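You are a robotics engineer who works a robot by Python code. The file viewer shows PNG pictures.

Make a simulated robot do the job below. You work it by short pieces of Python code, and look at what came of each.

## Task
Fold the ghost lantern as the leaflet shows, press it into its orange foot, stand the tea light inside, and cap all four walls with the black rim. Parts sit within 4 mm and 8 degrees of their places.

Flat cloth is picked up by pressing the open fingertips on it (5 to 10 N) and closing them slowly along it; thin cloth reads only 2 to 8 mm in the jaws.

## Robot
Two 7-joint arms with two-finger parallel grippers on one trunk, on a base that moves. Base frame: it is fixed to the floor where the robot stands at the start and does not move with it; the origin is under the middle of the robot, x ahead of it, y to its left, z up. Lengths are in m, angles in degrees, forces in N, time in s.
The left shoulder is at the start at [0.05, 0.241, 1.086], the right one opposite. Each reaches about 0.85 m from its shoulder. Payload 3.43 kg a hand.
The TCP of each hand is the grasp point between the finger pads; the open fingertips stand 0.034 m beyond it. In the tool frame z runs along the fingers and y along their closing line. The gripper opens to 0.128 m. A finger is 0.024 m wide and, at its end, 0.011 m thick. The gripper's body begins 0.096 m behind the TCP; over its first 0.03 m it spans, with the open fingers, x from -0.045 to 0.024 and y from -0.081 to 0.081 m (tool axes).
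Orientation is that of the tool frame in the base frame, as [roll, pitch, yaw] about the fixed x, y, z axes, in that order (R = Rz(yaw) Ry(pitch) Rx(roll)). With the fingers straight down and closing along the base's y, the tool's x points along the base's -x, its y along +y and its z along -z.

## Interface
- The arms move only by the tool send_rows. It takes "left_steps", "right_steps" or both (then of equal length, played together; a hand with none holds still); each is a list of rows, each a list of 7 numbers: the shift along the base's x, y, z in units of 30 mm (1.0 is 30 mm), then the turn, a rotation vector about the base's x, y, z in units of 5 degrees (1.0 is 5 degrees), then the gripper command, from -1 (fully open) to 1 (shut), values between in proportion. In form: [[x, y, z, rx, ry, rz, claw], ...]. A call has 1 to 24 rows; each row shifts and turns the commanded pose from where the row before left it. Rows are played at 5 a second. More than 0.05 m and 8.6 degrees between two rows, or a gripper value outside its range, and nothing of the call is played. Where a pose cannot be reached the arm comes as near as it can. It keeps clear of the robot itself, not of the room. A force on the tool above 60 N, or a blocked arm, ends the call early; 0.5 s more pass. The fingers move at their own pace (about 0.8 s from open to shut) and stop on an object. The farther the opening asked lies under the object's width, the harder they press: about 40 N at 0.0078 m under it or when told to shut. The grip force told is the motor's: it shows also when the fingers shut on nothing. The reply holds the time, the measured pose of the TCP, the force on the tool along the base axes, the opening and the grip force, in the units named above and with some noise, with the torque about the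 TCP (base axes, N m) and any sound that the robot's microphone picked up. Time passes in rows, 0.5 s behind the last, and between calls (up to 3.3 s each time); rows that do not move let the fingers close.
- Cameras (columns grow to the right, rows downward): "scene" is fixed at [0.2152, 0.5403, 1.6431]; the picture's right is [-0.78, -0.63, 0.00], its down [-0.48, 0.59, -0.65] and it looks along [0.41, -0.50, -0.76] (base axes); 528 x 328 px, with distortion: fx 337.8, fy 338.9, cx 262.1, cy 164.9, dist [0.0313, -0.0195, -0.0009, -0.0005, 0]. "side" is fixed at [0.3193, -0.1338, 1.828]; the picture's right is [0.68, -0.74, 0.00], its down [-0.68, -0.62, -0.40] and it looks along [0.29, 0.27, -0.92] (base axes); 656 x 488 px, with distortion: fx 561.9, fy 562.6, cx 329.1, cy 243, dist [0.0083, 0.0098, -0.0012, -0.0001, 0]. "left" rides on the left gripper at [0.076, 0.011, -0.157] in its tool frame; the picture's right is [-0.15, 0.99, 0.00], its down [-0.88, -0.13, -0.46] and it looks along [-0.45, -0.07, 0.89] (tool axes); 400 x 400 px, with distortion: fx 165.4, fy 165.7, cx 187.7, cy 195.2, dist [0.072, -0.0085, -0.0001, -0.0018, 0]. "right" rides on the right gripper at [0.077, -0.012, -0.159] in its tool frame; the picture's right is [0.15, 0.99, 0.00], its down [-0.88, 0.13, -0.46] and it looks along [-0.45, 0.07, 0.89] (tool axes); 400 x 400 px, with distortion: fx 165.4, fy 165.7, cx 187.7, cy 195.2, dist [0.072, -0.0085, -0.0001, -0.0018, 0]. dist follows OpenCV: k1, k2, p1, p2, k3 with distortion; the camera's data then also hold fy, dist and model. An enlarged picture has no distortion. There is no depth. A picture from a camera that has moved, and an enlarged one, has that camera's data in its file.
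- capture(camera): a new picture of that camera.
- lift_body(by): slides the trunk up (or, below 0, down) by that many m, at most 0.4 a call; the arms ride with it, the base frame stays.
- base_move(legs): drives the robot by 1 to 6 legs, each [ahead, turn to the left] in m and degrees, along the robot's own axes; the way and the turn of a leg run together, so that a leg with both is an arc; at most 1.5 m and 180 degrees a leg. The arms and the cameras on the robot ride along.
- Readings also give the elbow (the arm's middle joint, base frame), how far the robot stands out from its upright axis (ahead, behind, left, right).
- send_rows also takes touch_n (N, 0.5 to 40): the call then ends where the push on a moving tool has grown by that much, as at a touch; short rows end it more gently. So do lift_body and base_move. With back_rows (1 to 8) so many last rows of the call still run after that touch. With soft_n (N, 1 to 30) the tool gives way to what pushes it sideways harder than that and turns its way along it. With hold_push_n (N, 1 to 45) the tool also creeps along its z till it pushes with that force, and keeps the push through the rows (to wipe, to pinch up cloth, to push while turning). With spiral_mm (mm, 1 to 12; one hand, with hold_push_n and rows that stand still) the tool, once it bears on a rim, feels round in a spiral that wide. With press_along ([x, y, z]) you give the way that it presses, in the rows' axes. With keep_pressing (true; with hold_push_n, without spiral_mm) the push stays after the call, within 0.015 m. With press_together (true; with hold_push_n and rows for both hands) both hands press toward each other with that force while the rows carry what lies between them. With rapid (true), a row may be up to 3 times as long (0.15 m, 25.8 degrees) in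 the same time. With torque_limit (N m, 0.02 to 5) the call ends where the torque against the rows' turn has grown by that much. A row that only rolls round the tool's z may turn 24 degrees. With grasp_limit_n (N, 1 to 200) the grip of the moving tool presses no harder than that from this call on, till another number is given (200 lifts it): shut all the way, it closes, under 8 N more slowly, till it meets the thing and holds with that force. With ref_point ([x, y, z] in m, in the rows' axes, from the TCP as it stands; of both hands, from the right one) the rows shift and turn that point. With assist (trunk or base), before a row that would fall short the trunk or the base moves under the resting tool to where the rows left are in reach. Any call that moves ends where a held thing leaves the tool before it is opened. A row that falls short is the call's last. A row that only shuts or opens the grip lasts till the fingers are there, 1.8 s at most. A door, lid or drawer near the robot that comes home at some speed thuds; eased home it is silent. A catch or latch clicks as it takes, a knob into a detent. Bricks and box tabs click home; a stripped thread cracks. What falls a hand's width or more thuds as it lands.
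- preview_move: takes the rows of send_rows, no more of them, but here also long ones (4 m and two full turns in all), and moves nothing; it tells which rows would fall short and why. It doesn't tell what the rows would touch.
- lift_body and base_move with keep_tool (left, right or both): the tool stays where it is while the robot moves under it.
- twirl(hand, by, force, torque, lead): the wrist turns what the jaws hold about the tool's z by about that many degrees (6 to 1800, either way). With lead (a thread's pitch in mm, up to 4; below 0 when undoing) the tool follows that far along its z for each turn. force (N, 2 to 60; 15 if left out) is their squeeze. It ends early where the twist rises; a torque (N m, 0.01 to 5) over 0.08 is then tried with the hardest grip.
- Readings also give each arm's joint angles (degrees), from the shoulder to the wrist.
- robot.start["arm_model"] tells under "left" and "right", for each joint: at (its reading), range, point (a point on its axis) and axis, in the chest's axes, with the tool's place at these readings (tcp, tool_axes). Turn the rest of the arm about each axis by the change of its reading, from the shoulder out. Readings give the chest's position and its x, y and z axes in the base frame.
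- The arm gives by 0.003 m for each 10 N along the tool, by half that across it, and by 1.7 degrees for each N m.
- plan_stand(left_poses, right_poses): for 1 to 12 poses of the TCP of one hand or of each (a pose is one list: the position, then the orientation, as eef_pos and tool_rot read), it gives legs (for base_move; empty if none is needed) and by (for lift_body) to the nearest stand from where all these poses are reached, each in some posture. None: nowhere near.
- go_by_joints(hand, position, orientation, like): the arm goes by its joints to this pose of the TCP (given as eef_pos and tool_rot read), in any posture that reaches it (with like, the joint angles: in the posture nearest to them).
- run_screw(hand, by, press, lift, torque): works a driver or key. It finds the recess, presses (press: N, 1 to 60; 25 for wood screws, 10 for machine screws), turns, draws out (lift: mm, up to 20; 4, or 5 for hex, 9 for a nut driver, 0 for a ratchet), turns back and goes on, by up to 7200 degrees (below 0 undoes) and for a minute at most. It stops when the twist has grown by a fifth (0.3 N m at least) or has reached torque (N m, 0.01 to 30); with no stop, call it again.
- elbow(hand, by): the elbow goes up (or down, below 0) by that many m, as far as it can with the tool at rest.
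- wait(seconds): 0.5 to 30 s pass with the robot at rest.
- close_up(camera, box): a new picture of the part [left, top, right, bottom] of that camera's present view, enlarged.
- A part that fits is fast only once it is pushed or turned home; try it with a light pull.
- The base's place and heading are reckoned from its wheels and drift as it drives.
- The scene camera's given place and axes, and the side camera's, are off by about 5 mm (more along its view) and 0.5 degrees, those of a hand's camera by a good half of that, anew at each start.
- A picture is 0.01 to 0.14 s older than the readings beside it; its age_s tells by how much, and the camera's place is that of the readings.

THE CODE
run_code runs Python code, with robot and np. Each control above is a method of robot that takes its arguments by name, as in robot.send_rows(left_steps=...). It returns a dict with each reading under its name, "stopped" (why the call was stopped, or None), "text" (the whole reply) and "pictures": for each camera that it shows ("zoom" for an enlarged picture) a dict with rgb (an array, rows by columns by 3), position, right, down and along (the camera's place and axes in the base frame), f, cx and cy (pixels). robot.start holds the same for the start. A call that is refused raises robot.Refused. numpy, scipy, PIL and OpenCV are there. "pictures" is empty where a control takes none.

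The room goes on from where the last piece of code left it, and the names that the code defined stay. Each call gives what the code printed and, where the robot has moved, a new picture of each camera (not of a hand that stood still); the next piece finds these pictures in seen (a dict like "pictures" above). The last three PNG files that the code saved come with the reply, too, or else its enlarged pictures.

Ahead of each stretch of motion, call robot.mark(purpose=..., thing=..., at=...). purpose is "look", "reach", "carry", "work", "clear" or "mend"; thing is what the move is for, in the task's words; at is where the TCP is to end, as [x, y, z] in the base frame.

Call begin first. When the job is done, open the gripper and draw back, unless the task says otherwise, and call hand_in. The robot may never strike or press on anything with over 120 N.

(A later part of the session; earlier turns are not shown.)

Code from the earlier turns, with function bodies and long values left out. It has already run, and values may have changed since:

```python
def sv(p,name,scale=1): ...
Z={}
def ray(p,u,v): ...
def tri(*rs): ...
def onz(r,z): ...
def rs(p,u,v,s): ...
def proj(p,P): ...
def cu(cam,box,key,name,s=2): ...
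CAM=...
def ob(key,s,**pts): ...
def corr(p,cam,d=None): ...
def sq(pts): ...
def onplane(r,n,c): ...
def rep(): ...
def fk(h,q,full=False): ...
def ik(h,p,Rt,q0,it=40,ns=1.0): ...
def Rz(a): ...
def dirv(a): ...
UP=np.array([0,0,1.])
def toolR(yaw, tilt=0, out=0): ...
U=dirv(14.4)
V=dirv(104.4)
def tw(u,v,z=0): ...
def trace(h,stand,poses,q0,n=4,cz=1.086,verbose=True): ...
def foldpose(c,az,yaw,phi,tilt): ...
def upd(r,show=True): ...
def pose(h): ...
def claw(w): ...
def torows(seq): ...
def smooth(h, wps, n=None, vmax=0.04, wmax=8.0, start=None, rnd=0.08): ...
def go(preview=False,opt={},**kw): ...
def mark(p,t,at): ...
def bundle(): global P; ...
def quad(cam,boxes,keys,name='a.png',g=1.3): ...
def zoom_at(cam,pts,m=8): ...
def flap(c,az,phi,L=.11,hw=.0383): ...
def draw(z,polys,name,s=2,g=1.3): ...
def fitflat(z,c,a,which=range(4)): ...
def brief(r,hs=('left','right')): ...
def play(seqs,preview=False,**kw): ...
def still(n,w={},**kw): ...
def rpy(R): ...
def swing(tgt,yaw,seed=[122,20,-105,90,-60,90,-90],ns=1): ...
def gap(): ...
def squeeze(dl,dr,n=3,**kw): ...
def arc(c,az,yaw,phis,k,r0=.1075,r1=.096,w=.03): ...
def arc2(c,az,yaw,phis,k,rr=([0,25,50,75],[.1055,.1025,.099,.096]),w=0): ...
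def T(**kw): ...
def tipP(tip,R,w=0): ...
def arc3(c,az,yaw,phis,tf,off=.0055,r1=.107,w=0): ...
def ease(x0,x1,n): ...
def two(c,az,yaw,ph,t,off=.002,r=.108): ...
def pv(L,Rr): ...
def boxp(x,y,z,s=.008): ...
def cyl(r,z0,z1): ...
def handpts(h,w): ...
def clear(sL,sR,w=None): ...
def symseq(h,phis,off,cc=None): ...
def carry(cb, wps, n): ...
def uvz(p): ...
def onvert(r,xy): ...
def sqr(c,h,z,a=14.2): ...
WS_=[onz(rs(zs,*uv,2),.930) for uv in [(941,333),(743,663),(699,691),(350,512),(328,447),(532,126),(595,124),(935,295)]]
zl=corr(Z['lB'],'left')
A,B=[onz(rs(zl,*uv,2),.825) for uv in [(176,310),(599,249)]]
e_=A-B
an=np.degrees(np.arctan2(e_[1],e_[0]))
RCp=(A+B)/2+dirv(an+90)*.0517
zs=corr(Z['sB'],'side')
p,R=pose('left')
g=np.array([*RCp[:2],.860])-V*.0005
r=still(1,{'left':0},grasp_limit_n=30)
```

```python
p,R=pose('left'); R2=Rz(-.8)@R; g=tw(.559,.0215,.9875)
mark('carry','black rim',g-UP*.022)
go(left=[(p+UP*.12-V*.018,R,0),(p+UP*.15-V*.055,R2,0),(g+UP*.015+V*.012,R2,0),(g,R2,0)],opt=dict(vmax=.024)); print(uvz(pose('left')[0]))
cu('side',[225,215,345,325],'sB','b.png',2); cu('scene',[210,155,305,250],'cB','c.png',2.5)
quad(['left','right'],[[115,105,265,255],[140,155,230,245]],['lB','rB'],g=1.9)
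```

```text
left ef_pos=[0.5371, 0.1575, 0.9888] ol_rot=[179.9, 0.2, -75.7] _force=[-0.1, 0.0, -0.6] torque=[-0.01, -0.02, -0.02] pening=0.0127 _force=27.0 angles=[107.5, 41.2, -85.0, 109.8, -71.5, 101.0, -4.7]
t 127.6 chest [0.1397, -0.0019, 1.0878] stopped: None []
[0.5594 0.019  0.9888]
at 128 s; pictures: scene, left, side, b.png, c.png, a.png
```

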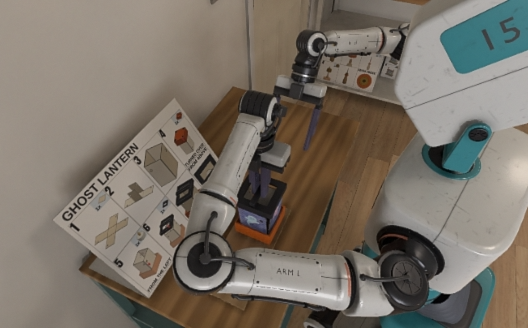

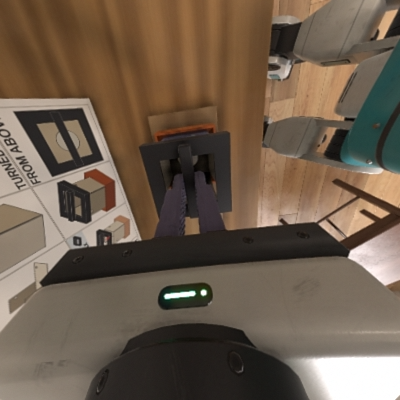

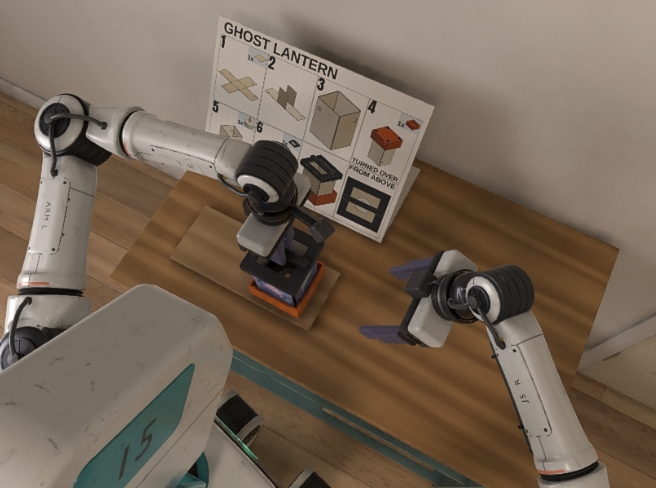

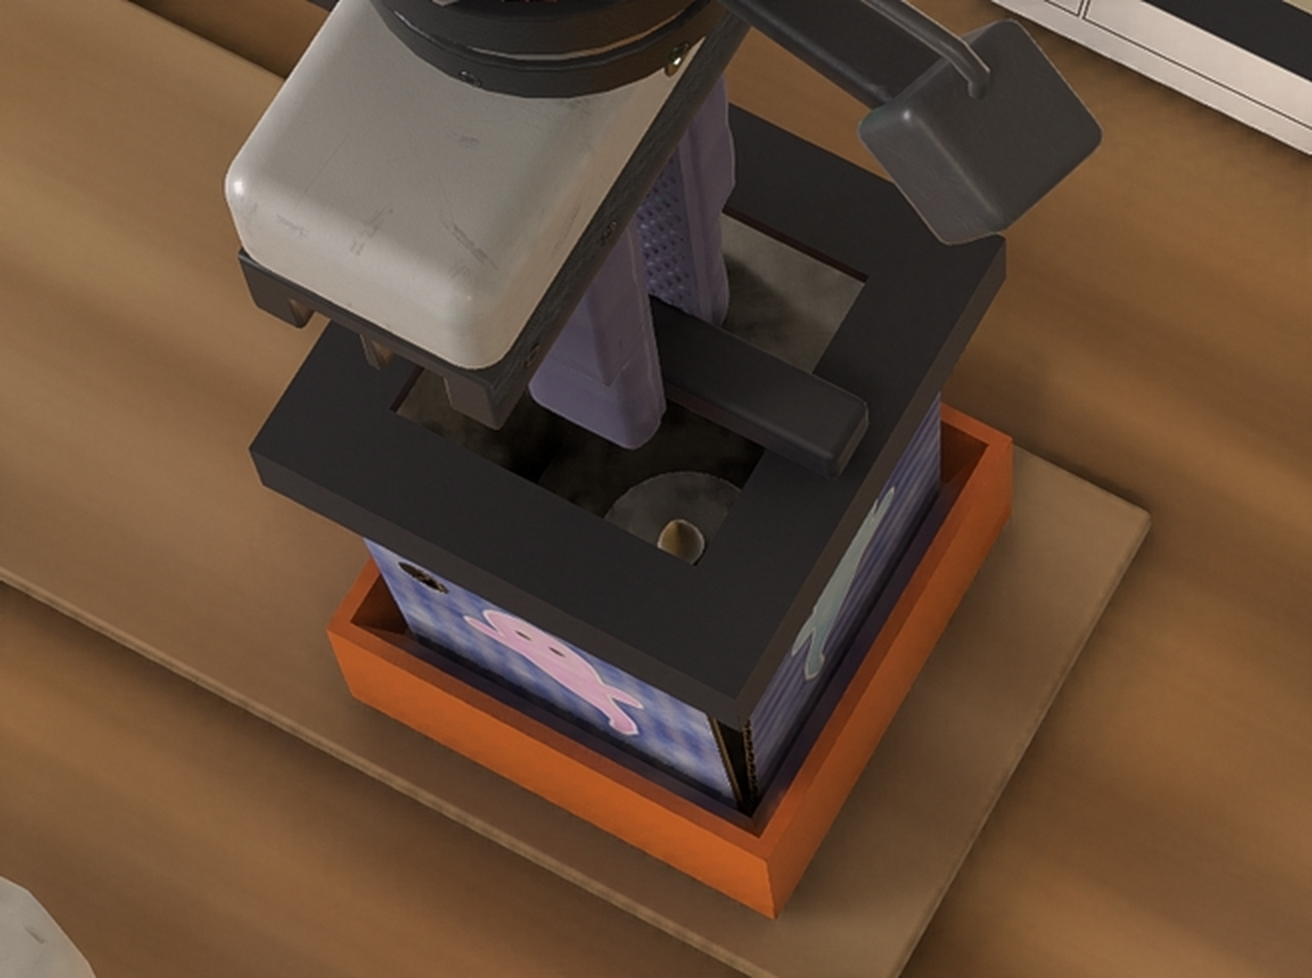

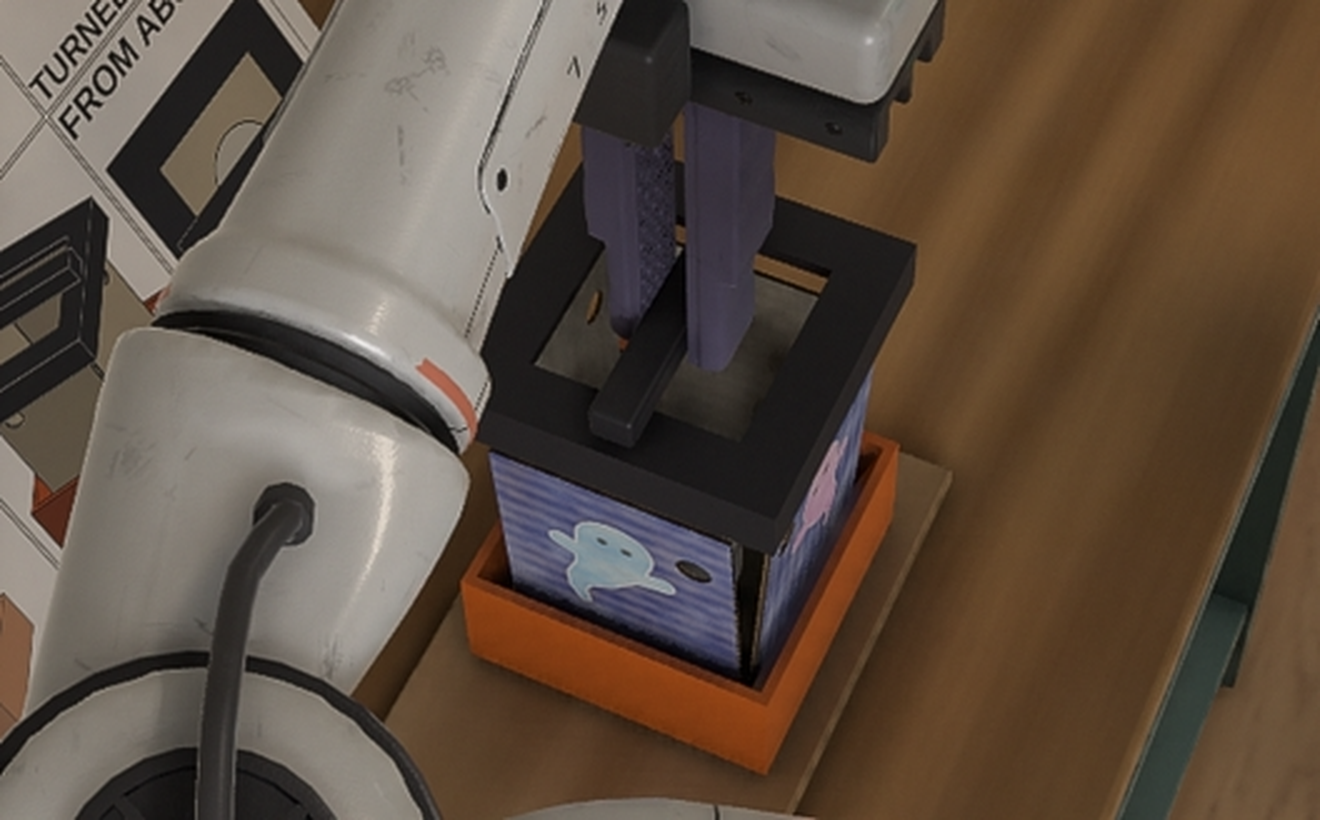

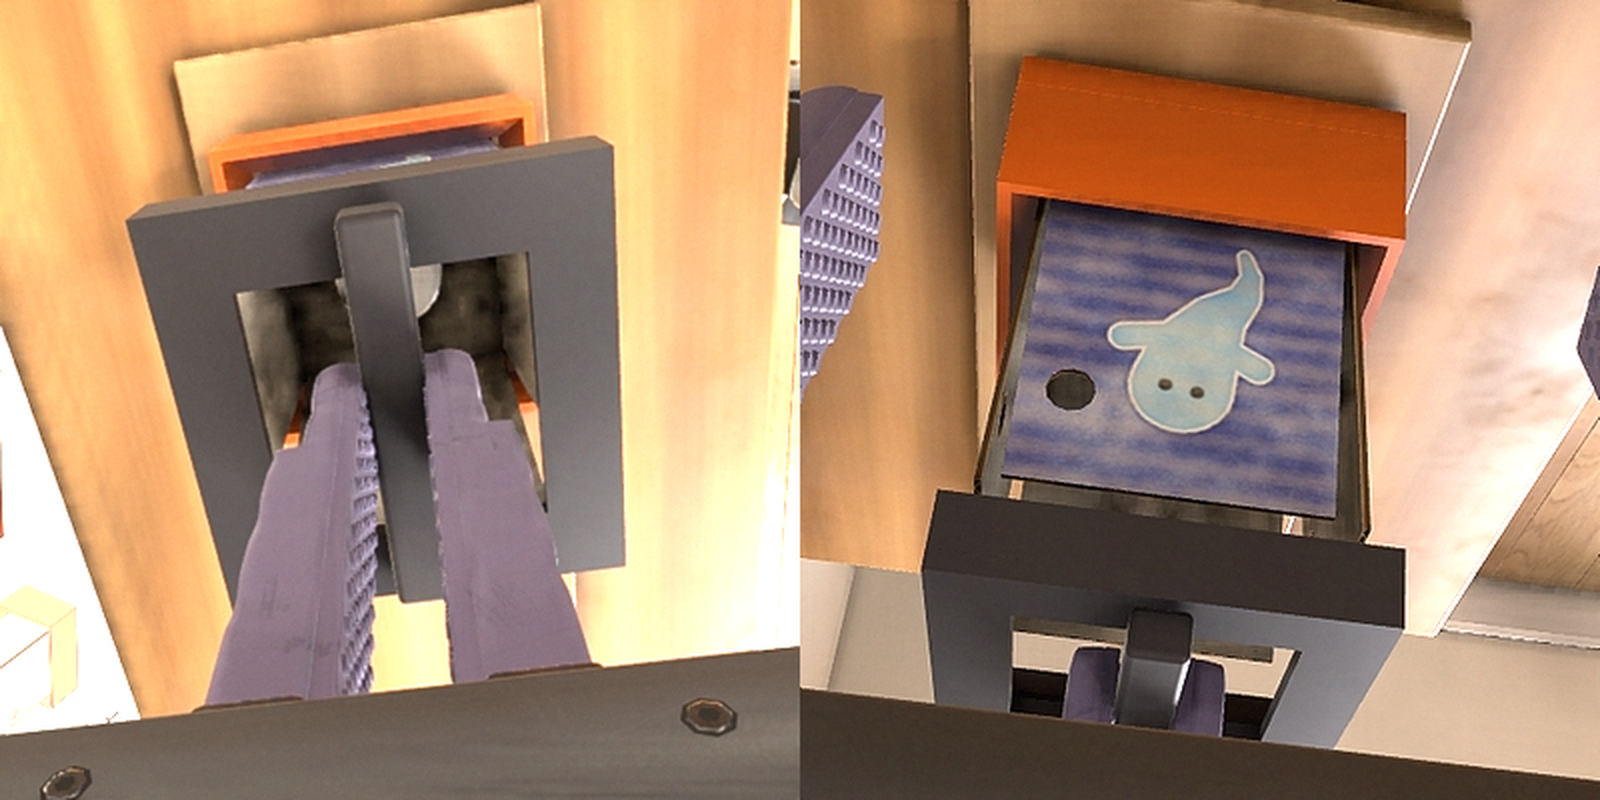

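```python
Q=dict(r4=T(sB=(248,448),cB=(774,521)),r3=T(sB=(738,699),cB=(916,244),rB=(605,628)),r2=T(sB=(1005,238),rB=(122,571)),rb4=T(sB=(263,484),cB=(771,555)),WS=T(cB=(733,541))if False else (onz(rs(corr(Z['cB'],'scene'),733,541,2.5),.93),0))
for k,(p,e) in Q.items(): print(k,uvz(p),e)
zs=corr(Z['sB'],'side'); zt_=.9572
a_=[onz(rs(zs,*uv,2),zt_) for uv in [(248,448),(738,699),(1005,238)]]; b_=[onz(rs(zs,*uv,2),zt_) for uv in [(391,409),(695,567),(869,278)]]
print('side rim',[uvz(x) for x in a_],uvz((a_[0]+a_[2])/2),uvz((b_[0]+b_[2])/2))
def ang(e): return np.degrees(np.arctan2(e[1],e[0]))%90
print('rim yaw',ang(a_[0]-a_[1]),ang(a_[2]-a_[1]),'walls',[ang(WS_[i]-WS_[i+1]) for i in(0,2,4,6)])
zl=corr(Z['lB'],'left')
print('left foot',[uvz(onz(rs(zl,*uv,2),.8522)) for uv in [(208,154),(532,103)]],'left rim',[uvz(onz(rs(zl,*uv,2),zt_)) for uv in [(126,221),(613,145),(626,567)]])
zr=corr(Z['rB'],'right')
print('right rim',[uvz(onplane(rs(zr,*uv,2),V,-.033)) for uv in [(137,490),(606,549)]],'E wall',[uvz(onplane(rs(zr,*uv,2),V,-.0255)) for uv in [(202,474),(536,516)]])
```

```text
r4 [0.5073 0.0711 0.9575] [0.0003, 0.0003]
r3 [ 0.507  -0.0332  0.9582] [0.0002, 0.0004, 0.0002]
r2 [ 0.6102 -0.0334  0.9587] [0.0001, 0.0001]
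rb4 [0.5077 0.0708 0.939 ] [0.0007, 0.0007]
WS [0.5221 0.0657 0.93  ] 0
side rim [array([0.5071, 0.0711, 0.9572]), array([ 0.507 , -0.0331,  0.9572]), array([ 0.6107, -0.0331,  0.9572])] [0.5589 0.019  0.9572] [0.5588 0.0187 0.9572]
rim yaw 14.371204137884277 14.398282847693174 walls [np.float64(13.576323539284012), np.float64(14.36385176963583), np.float64(14.03929884428959), np.float64(13.840353674543621)]
left foot [array([ 0.6137, -0.0304,  0.8522]), array([ 0.5103, -0.03  ,  0.8522])] left rim [array([ 0.6127, -0.0299,  0.9572]), array([ 0.5087, -0.0298,  0.9572]), array([0.509 , 0.0748, 0.9572])]
right rim [array([ 0.6108, -0.033 ,  0.9393]), array([ 0.5067, -0.033 ,  0.9393])] E wall [array([ 0.5982, -0.0255,  0.9294]), array([ 0.5215, -0.0255,  0.9294])]
at 128 s; pictures: none, as the robot has not moved
```

```python
G=tw(.559,.0205)
def step(dz,gain,n=2,rz=0,**kw):
    p,R=pose('left'); e=(G-p)*[1,1,0]
    r=upd(robot.send_rows(left_steps=[[*map(float,(e*gain-UP*dz)/n/.03),0,0,rz/n/5,1]]*n,**kw),False)
    print(uvz(pose('left')[0]),r['left_tool_rot'],r['left_contact_force'],r['left_wrist_torque'],r['stopped']); return r
mark('work','black rim',G+UP*.965)
step(.0055,.55,rz=-.4)
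e=(G-pose('left')[0])*[1,1,0]
if np.linalg.norm(e)<.0011:
    r=step(.009,.3,n=5,touch_n=3)
cu('side',[225,215,345,325],'sB','b.png',2); cu('scene',[210,155,305,250],'cB','c.png',2.5)
quad(['left','right'],[[115,105,265,255],[140,155,230,245]],['lB','rB'],g=1.9)
```

```text
[0.5589 0.0218 0.9838] [179.9, 0.3, -76.3] [0.1, -0.7, -0.1] [0.02, 0.0, -0.01] None
at 128 s; pictures: scene, left, side, b.png, c.png, a.png
```

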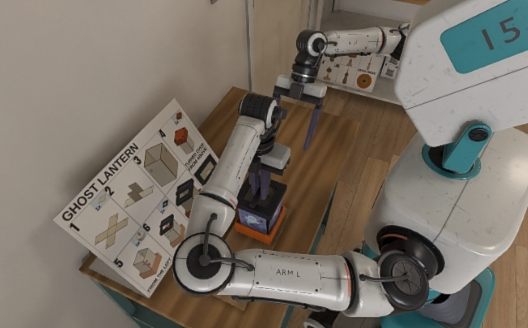

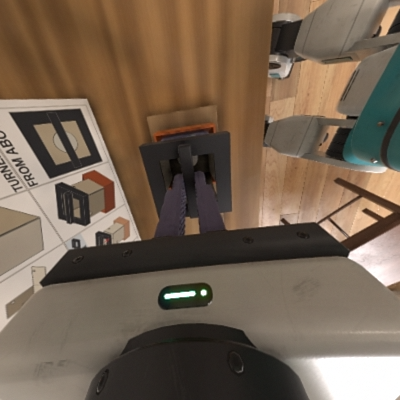

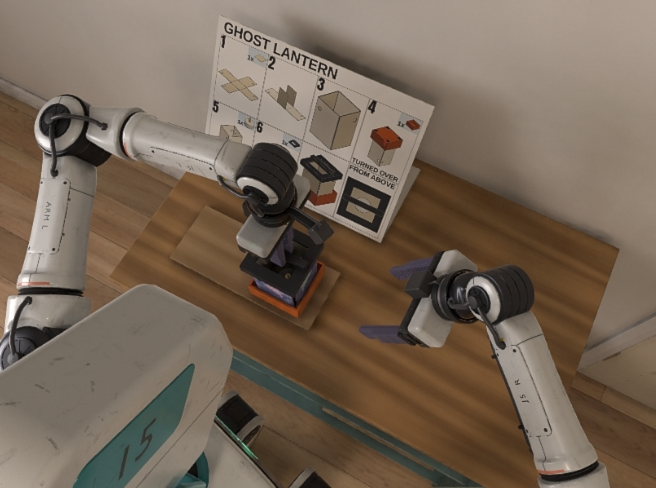

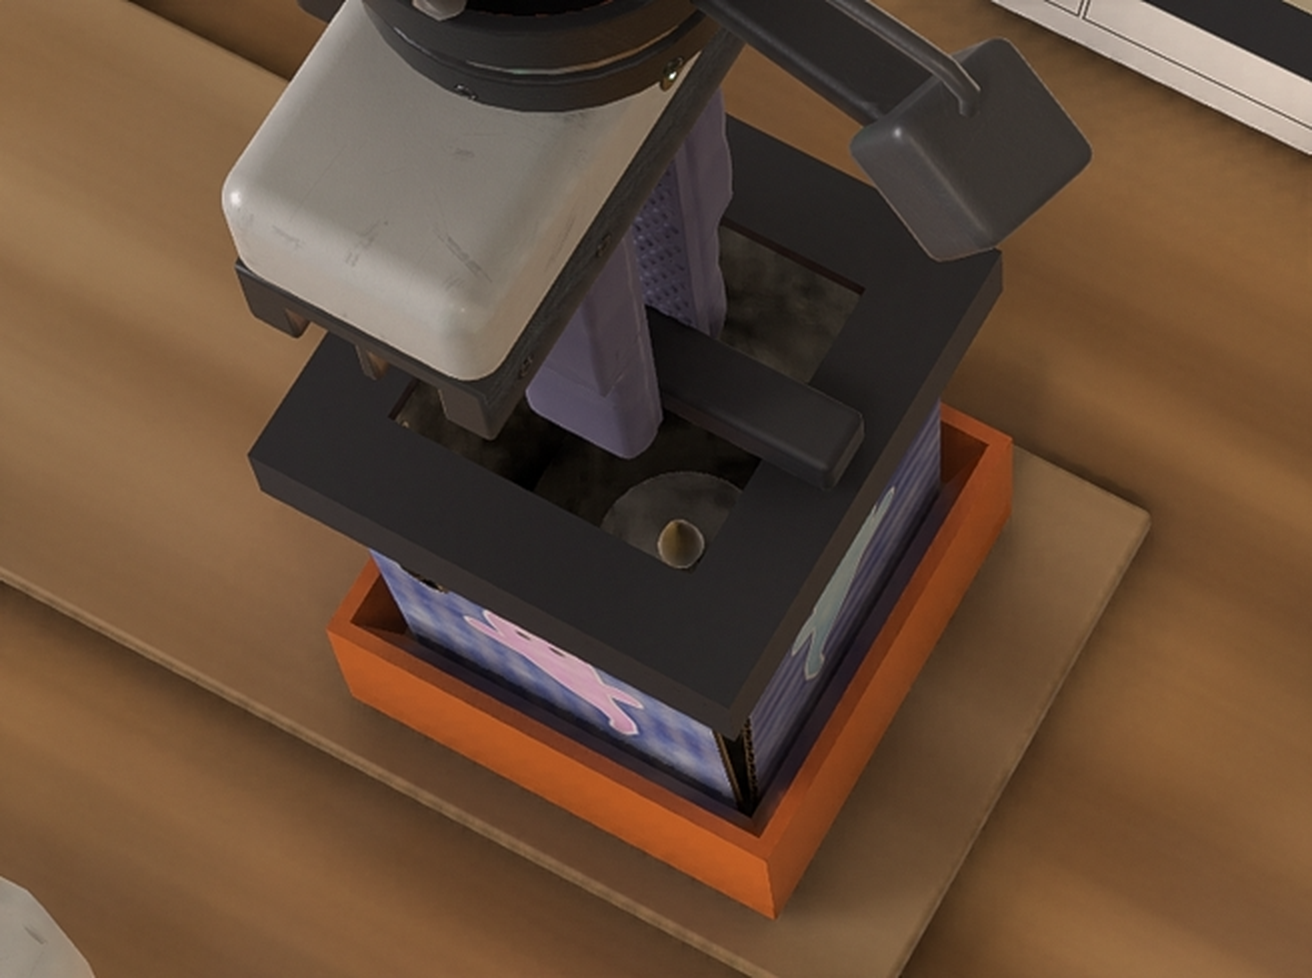

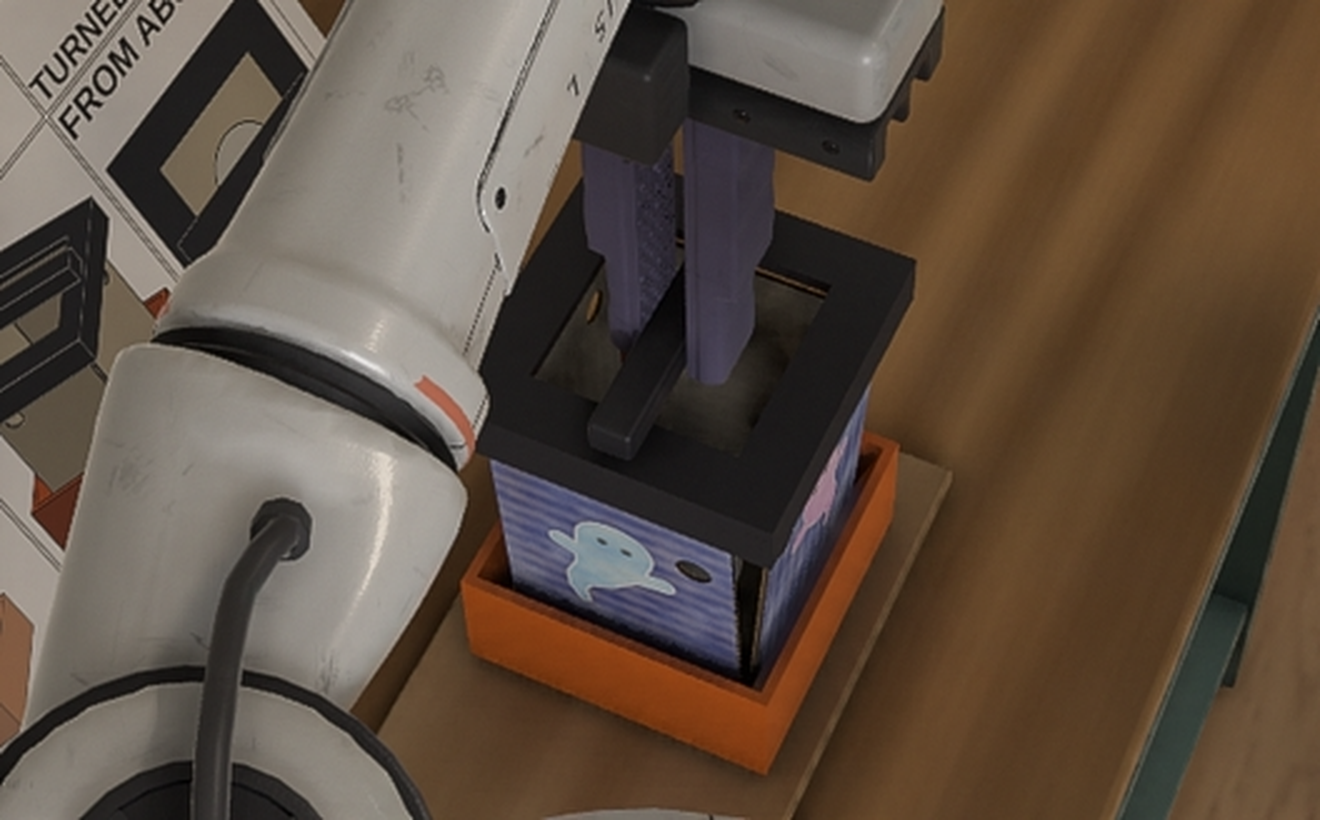

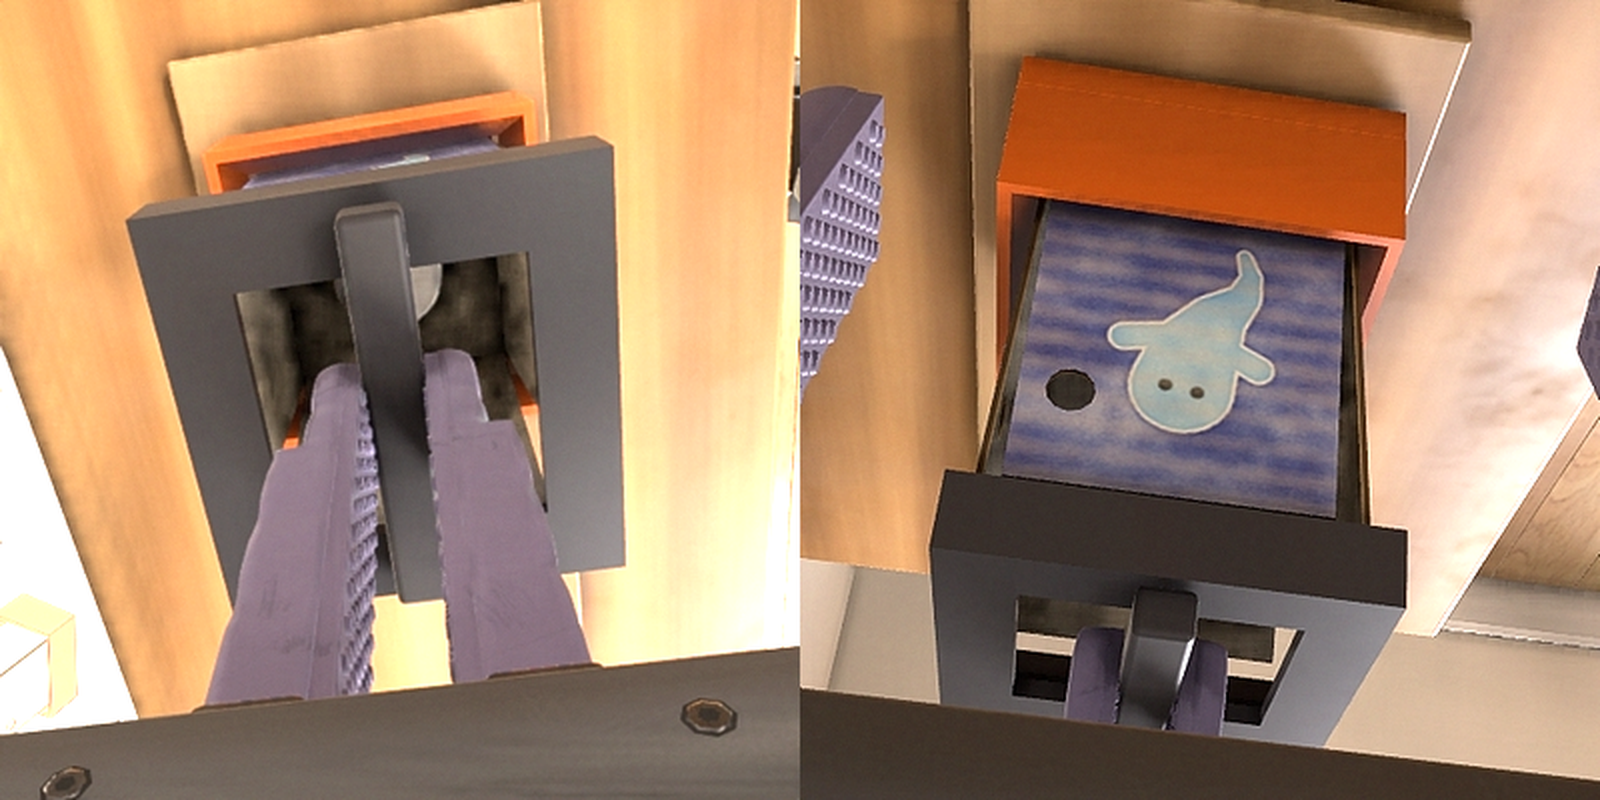

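```python
r=step(.0105,.6,n=5,touch_n=3)
cu('side',[225,215,345,325],'sB','b.png',2); cu('scene',[210,155,305,250],'cB','c.png',2.5)
quad(['left','right'],[[115,105,265,255],[140,155,230,245]],['lB','rB'],g=1.9)
```

```text
[0.5598 0.021  0.9734] [179.9, 0.3, -76.2] [0.0, -0.4, 1.3] [0.02, 0.0, -0.01] None
at 130 s; pictures: scene, left, side, b.png, c.png, a.png
```

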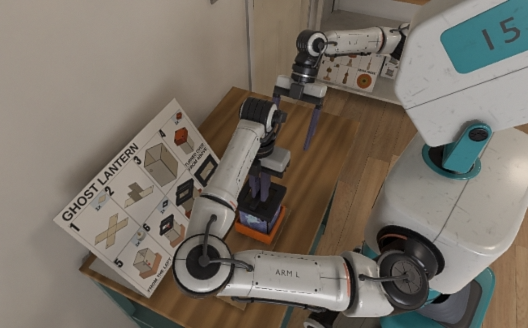

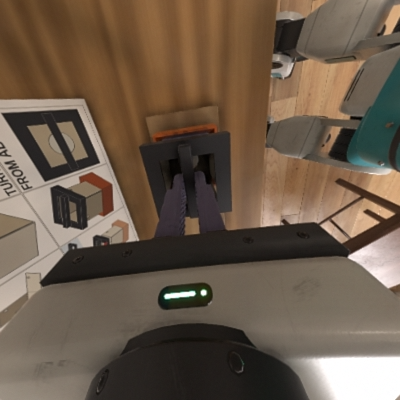

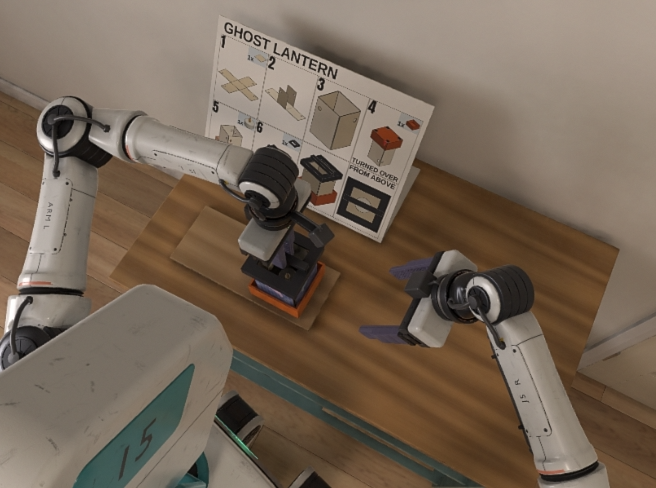

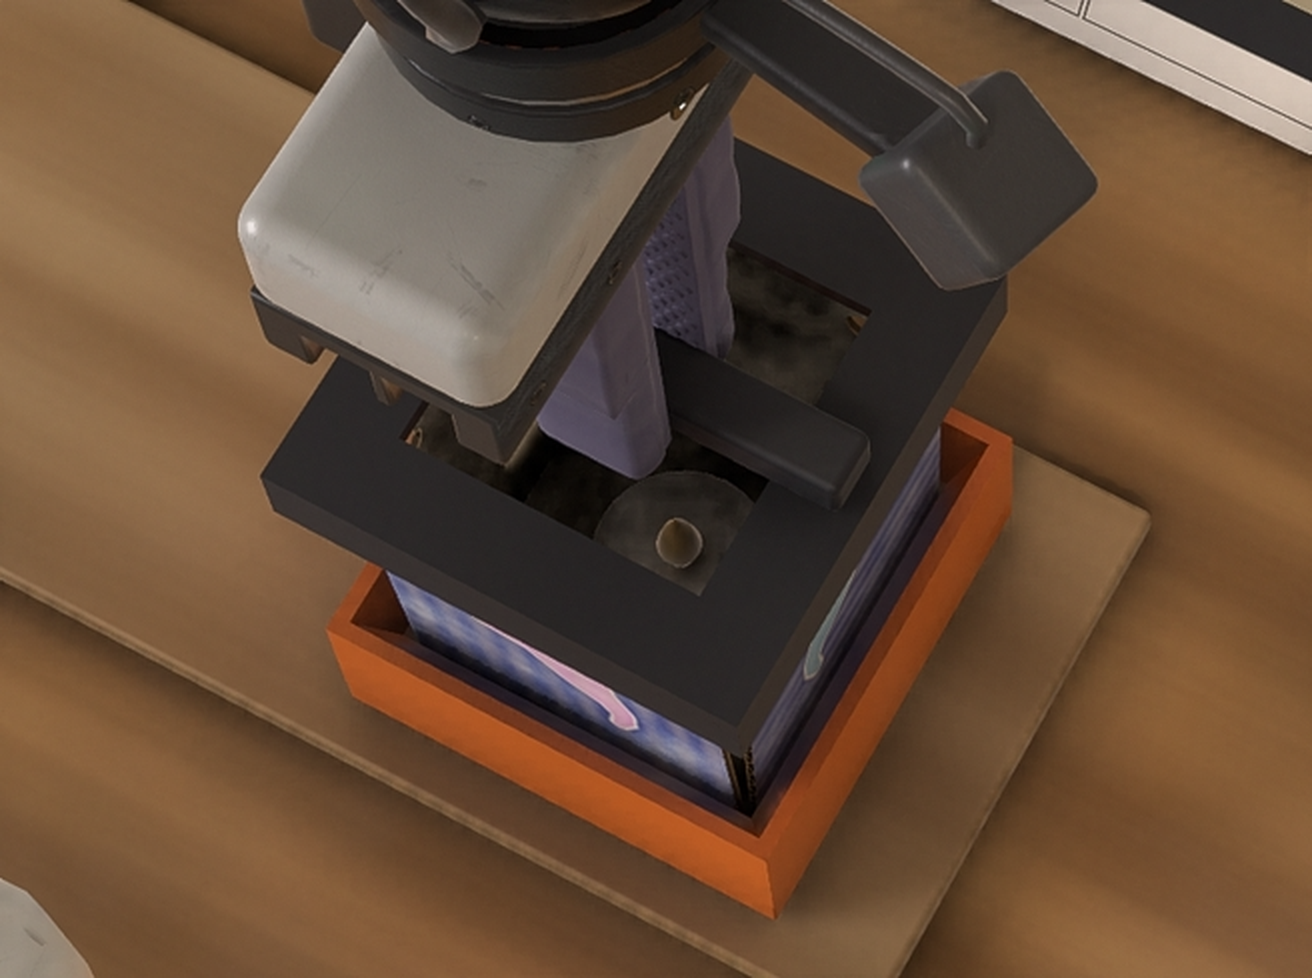

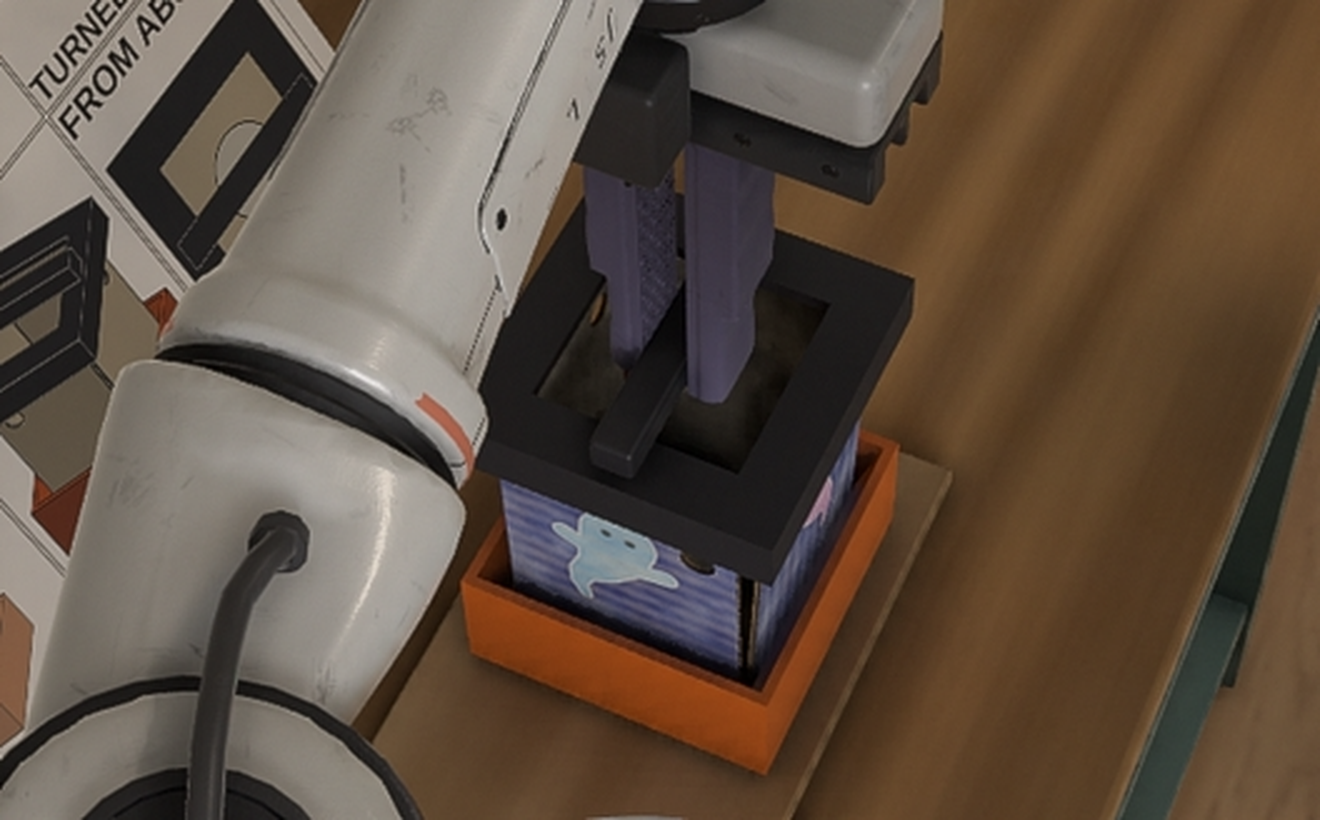

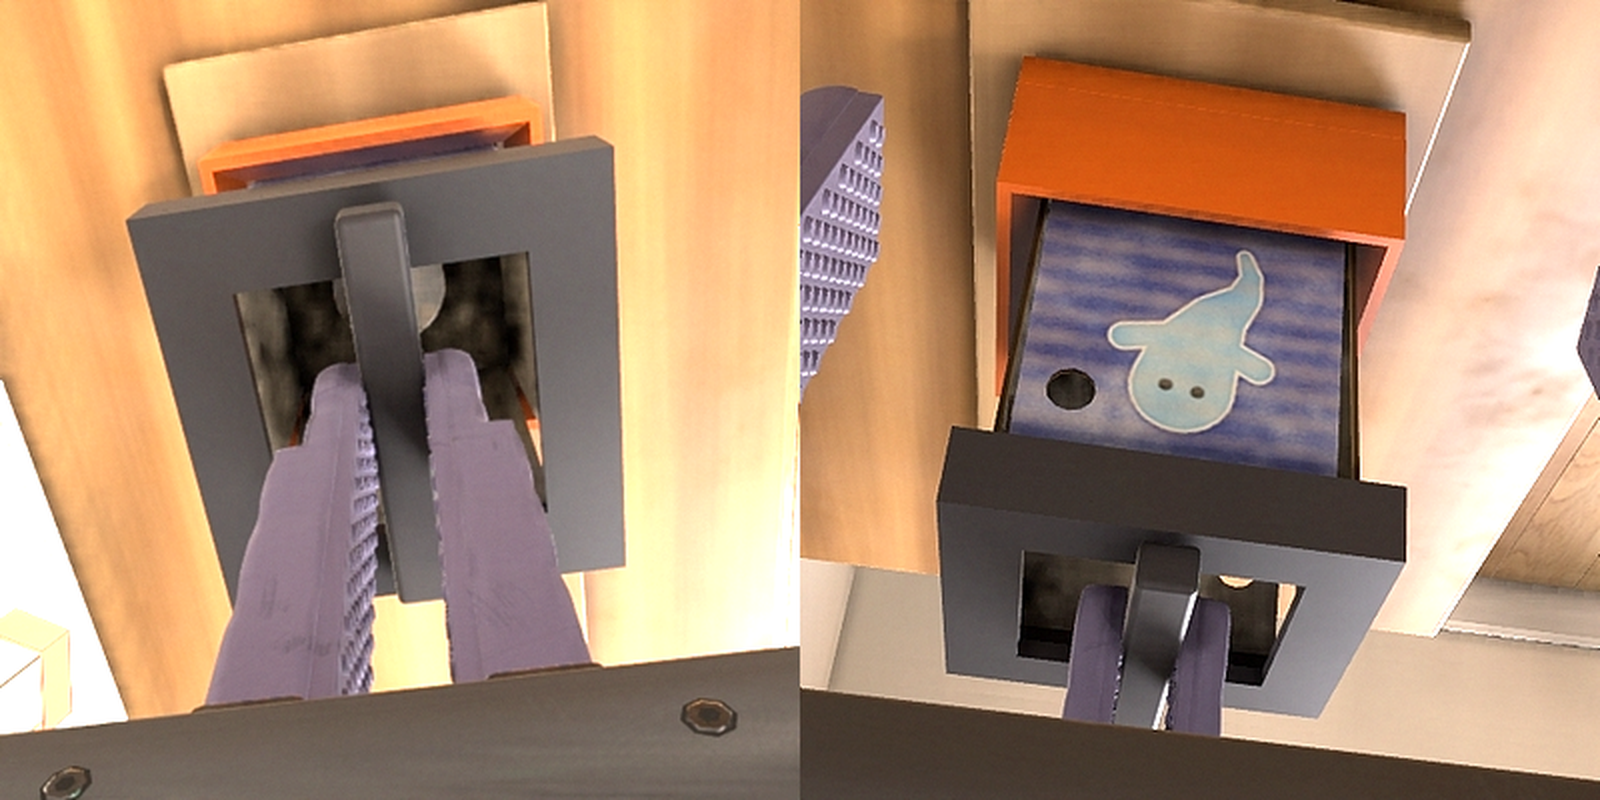

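```python
G=tw(.5602,.0183)
r=step(.003,.8,n=2,rz=.1)
r=step(.013,.3,n=7,touch_n=8)
r=still(4,{'left':0},hold_push_n=10); print(uvz(pose('left')[0]))
cu('side',[225,215,345,325],'sB','b.png',2); cu('scene',[210,155,305,250],'cB','c.png',2.5)
quad(['left','right'],[[115,105,265,255],[140,155,230,245]],['lB','rB'],g=1.9)
```

```text
[0.5596 0.0187 0.9706] [179.9, 0.3, -76.3] [-0.5, -0.6, 1.2] [0.02, 0.0, 0.0] None
[0.5594 0.0157 0.9659] [180.0, 0.3, -76.3] [-1.4, -0.3, -0.3] [0.01, -0.05, -0.01] stopped in row 7 (left hand): the force on the tool changed by as much as was asked; the commanded pose now lies on the row's line, as far along as the tool got
left ef_pos=[0.5379, 0.1542, 0.9657] ol_rot=[180.0, 0.4, -76.3] _force=[-0.6, 0.1, 9.1] torque=[0.09, 0.02, 0.01] pening=0.0127 _force=27.2 angles=[104.7, 41.4, -86.0, 111.4, -74.5, 98.8, -4.7]
t 133.6 chest [0.1392, -0.002, 1.0878] stopped: None ['left_mean force: [0.19, -0.2, 8.17]', 'right_mean force: [-0.13, 0.02, -0.03]']
[0.5593 0.0156 0.9657]
at 134 s; pictures: scene, left, side, b.png, c.png, a.png
```

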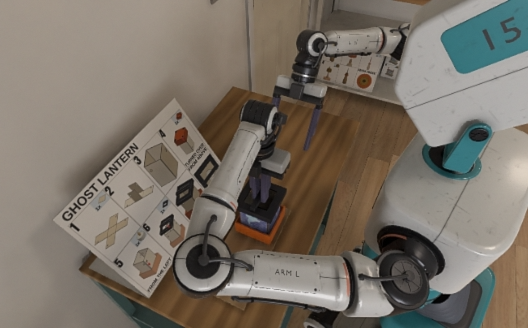

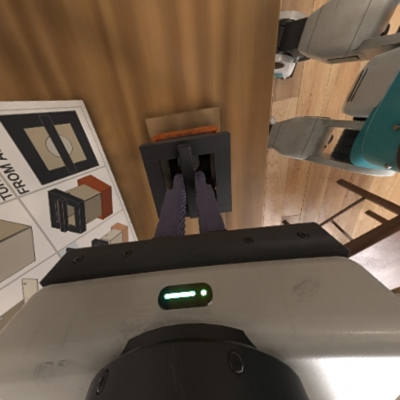

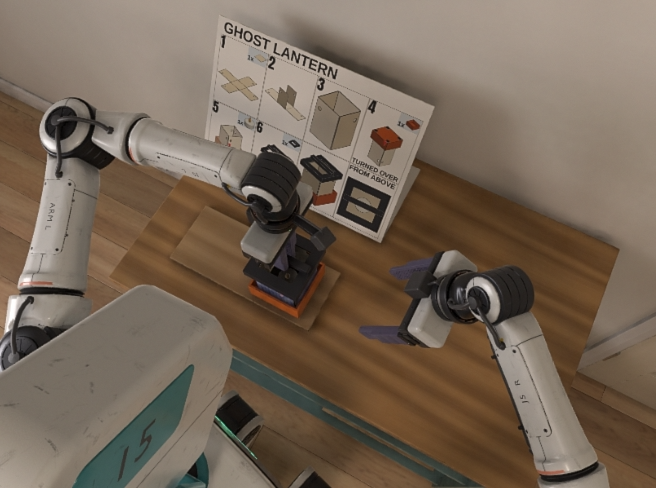

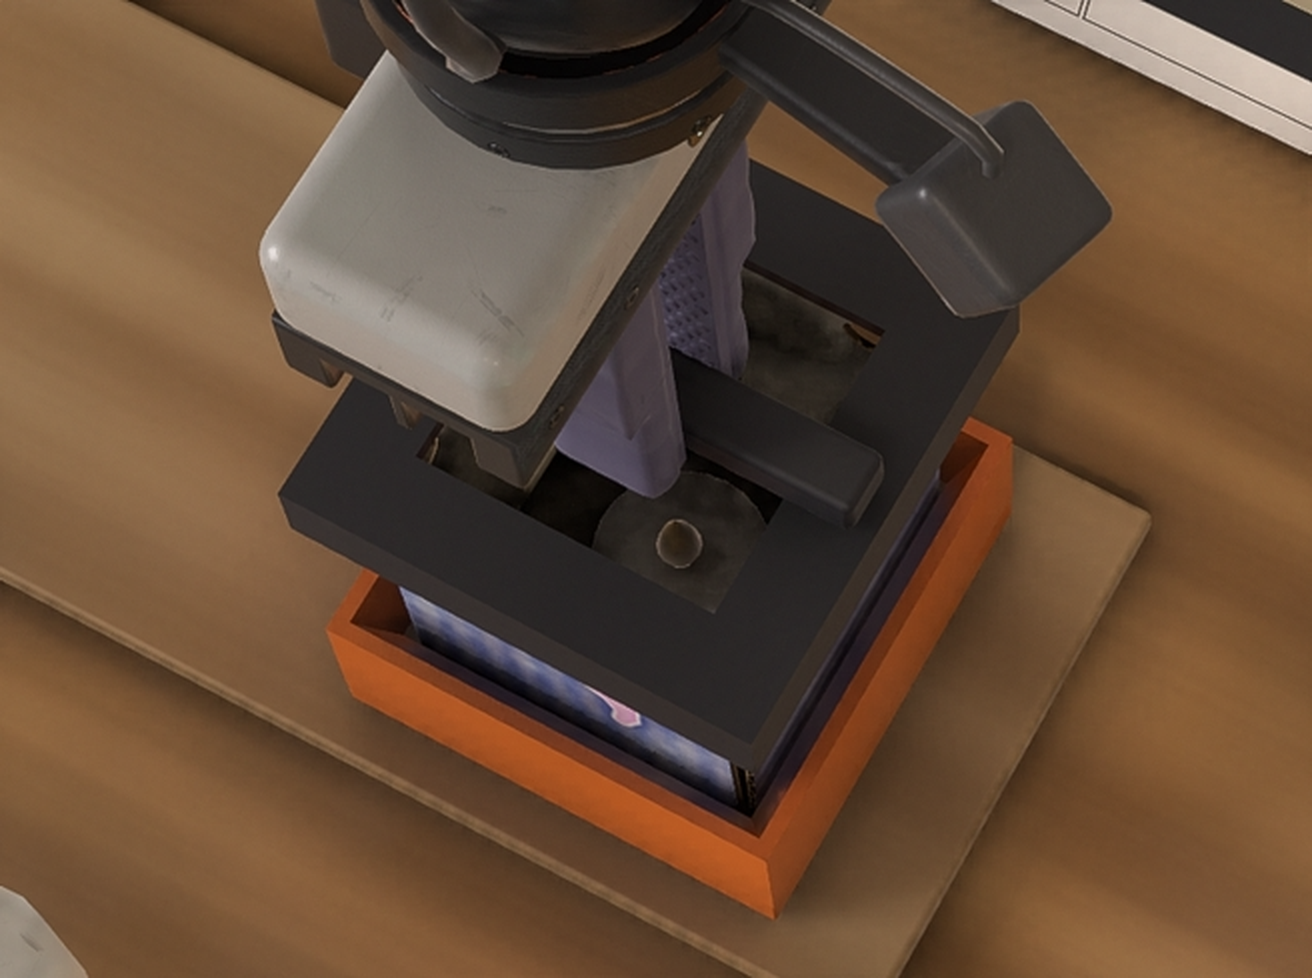

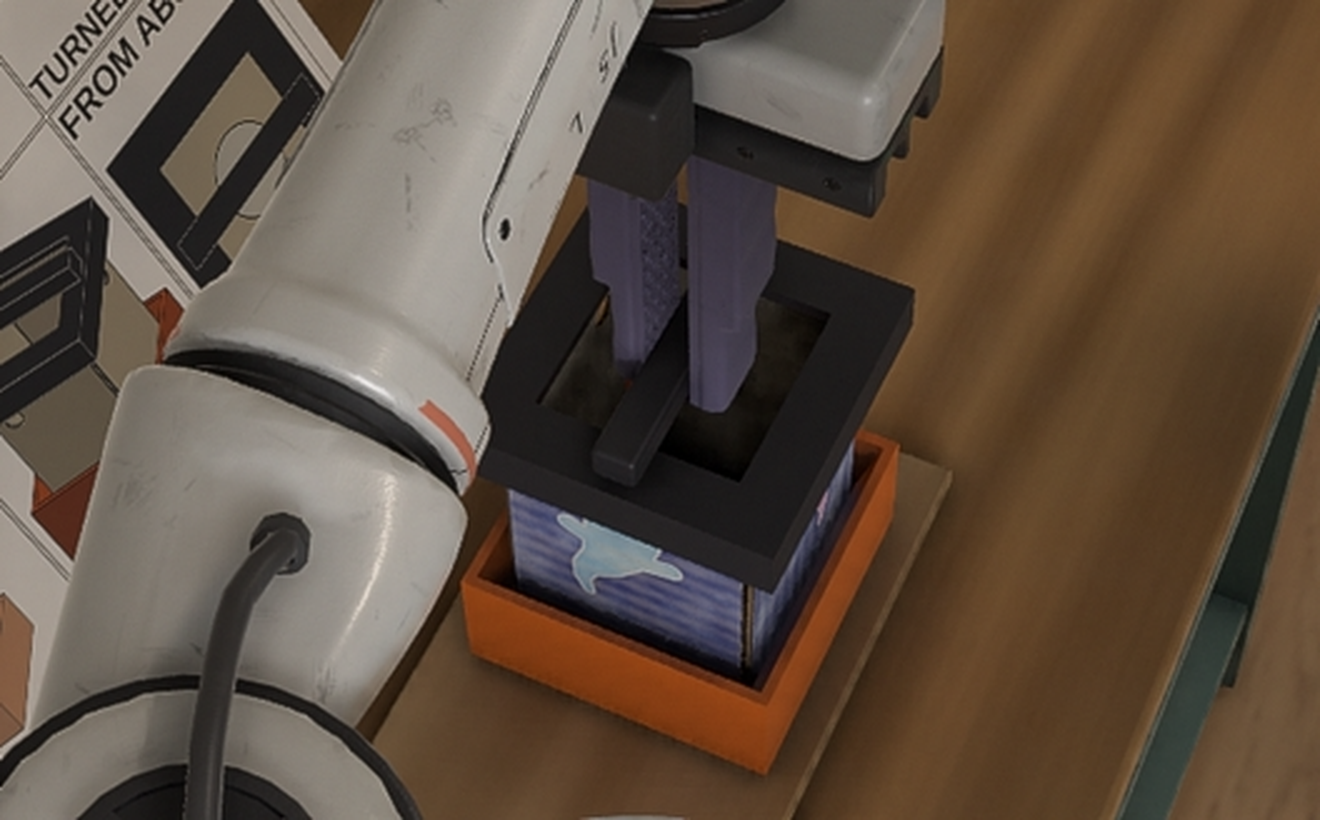

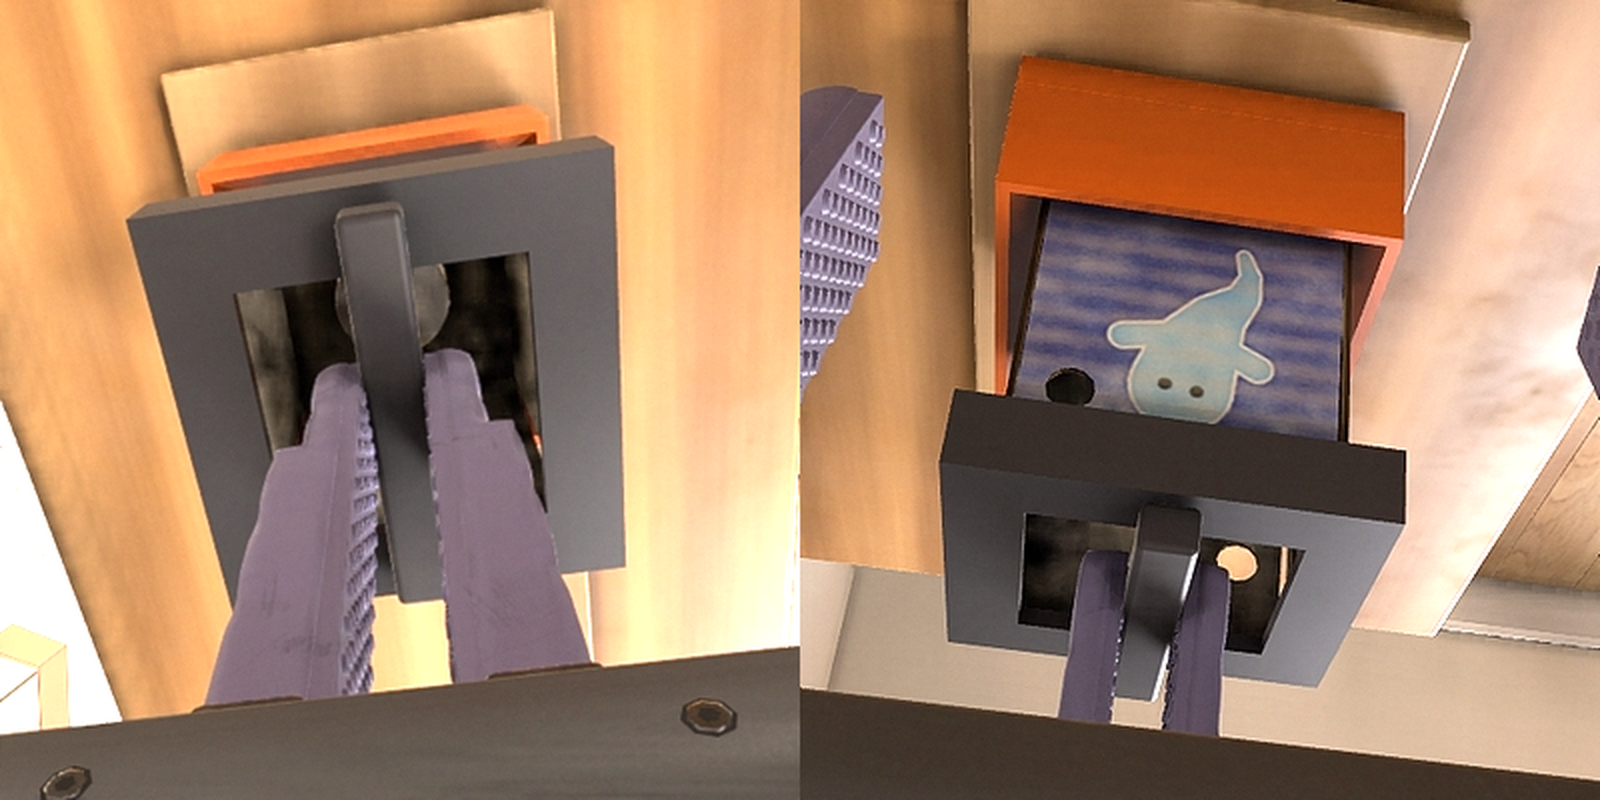

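```python
zs=corr(Z['sB'],'side')
print([uvz(x[0]) for x in (T(sB=(278,493),cB=(772,560)),T(sB=(756,743),cB=(914,290),rB=(605,524)))],uvz(np.mean([onz(rs(zs,*uv,2),.9347) for uv in[(414,455),(886,332)]],0)))
rows=[[*map(float,(V*.0010+U*.0004+UP*.0008)/.03),0,0,0,1]]*2
r=upd(robot.send_rows(left_steps=rows),False); brief(r,['left']); print(uvz(pose('left')[0]))
cu('side',[225,215,345,325],'sB','b.png',2); cu('scene',[210,155,305,250],'cB','c.png',2.5)
```

```text
[array([0.5085, 0.069 , 0.9336]), array([ 0.5072, -0.0351,  0.9338])] [0.5589 0.0161 0.9347]
left ef_pos=[0.5378, 0.1595, 0.9658] ol_rot=[179.9, 0.3, -76.3] _force=[-0.1, -1.3, 4.0] torque=[0.02, 0.04, -0.01] pening=0.0127 _force=27.2 angles=[104.7, 41.9, -86.0, 111.5, -74.4, 98.9, -5.1]
t 134.4 chest [0.1394, -0.002, 1.0877] stopped: None []
[0.5606 0.0207 0.9658]
at 134 s; pictures: scene, side, b.png, c.png
```

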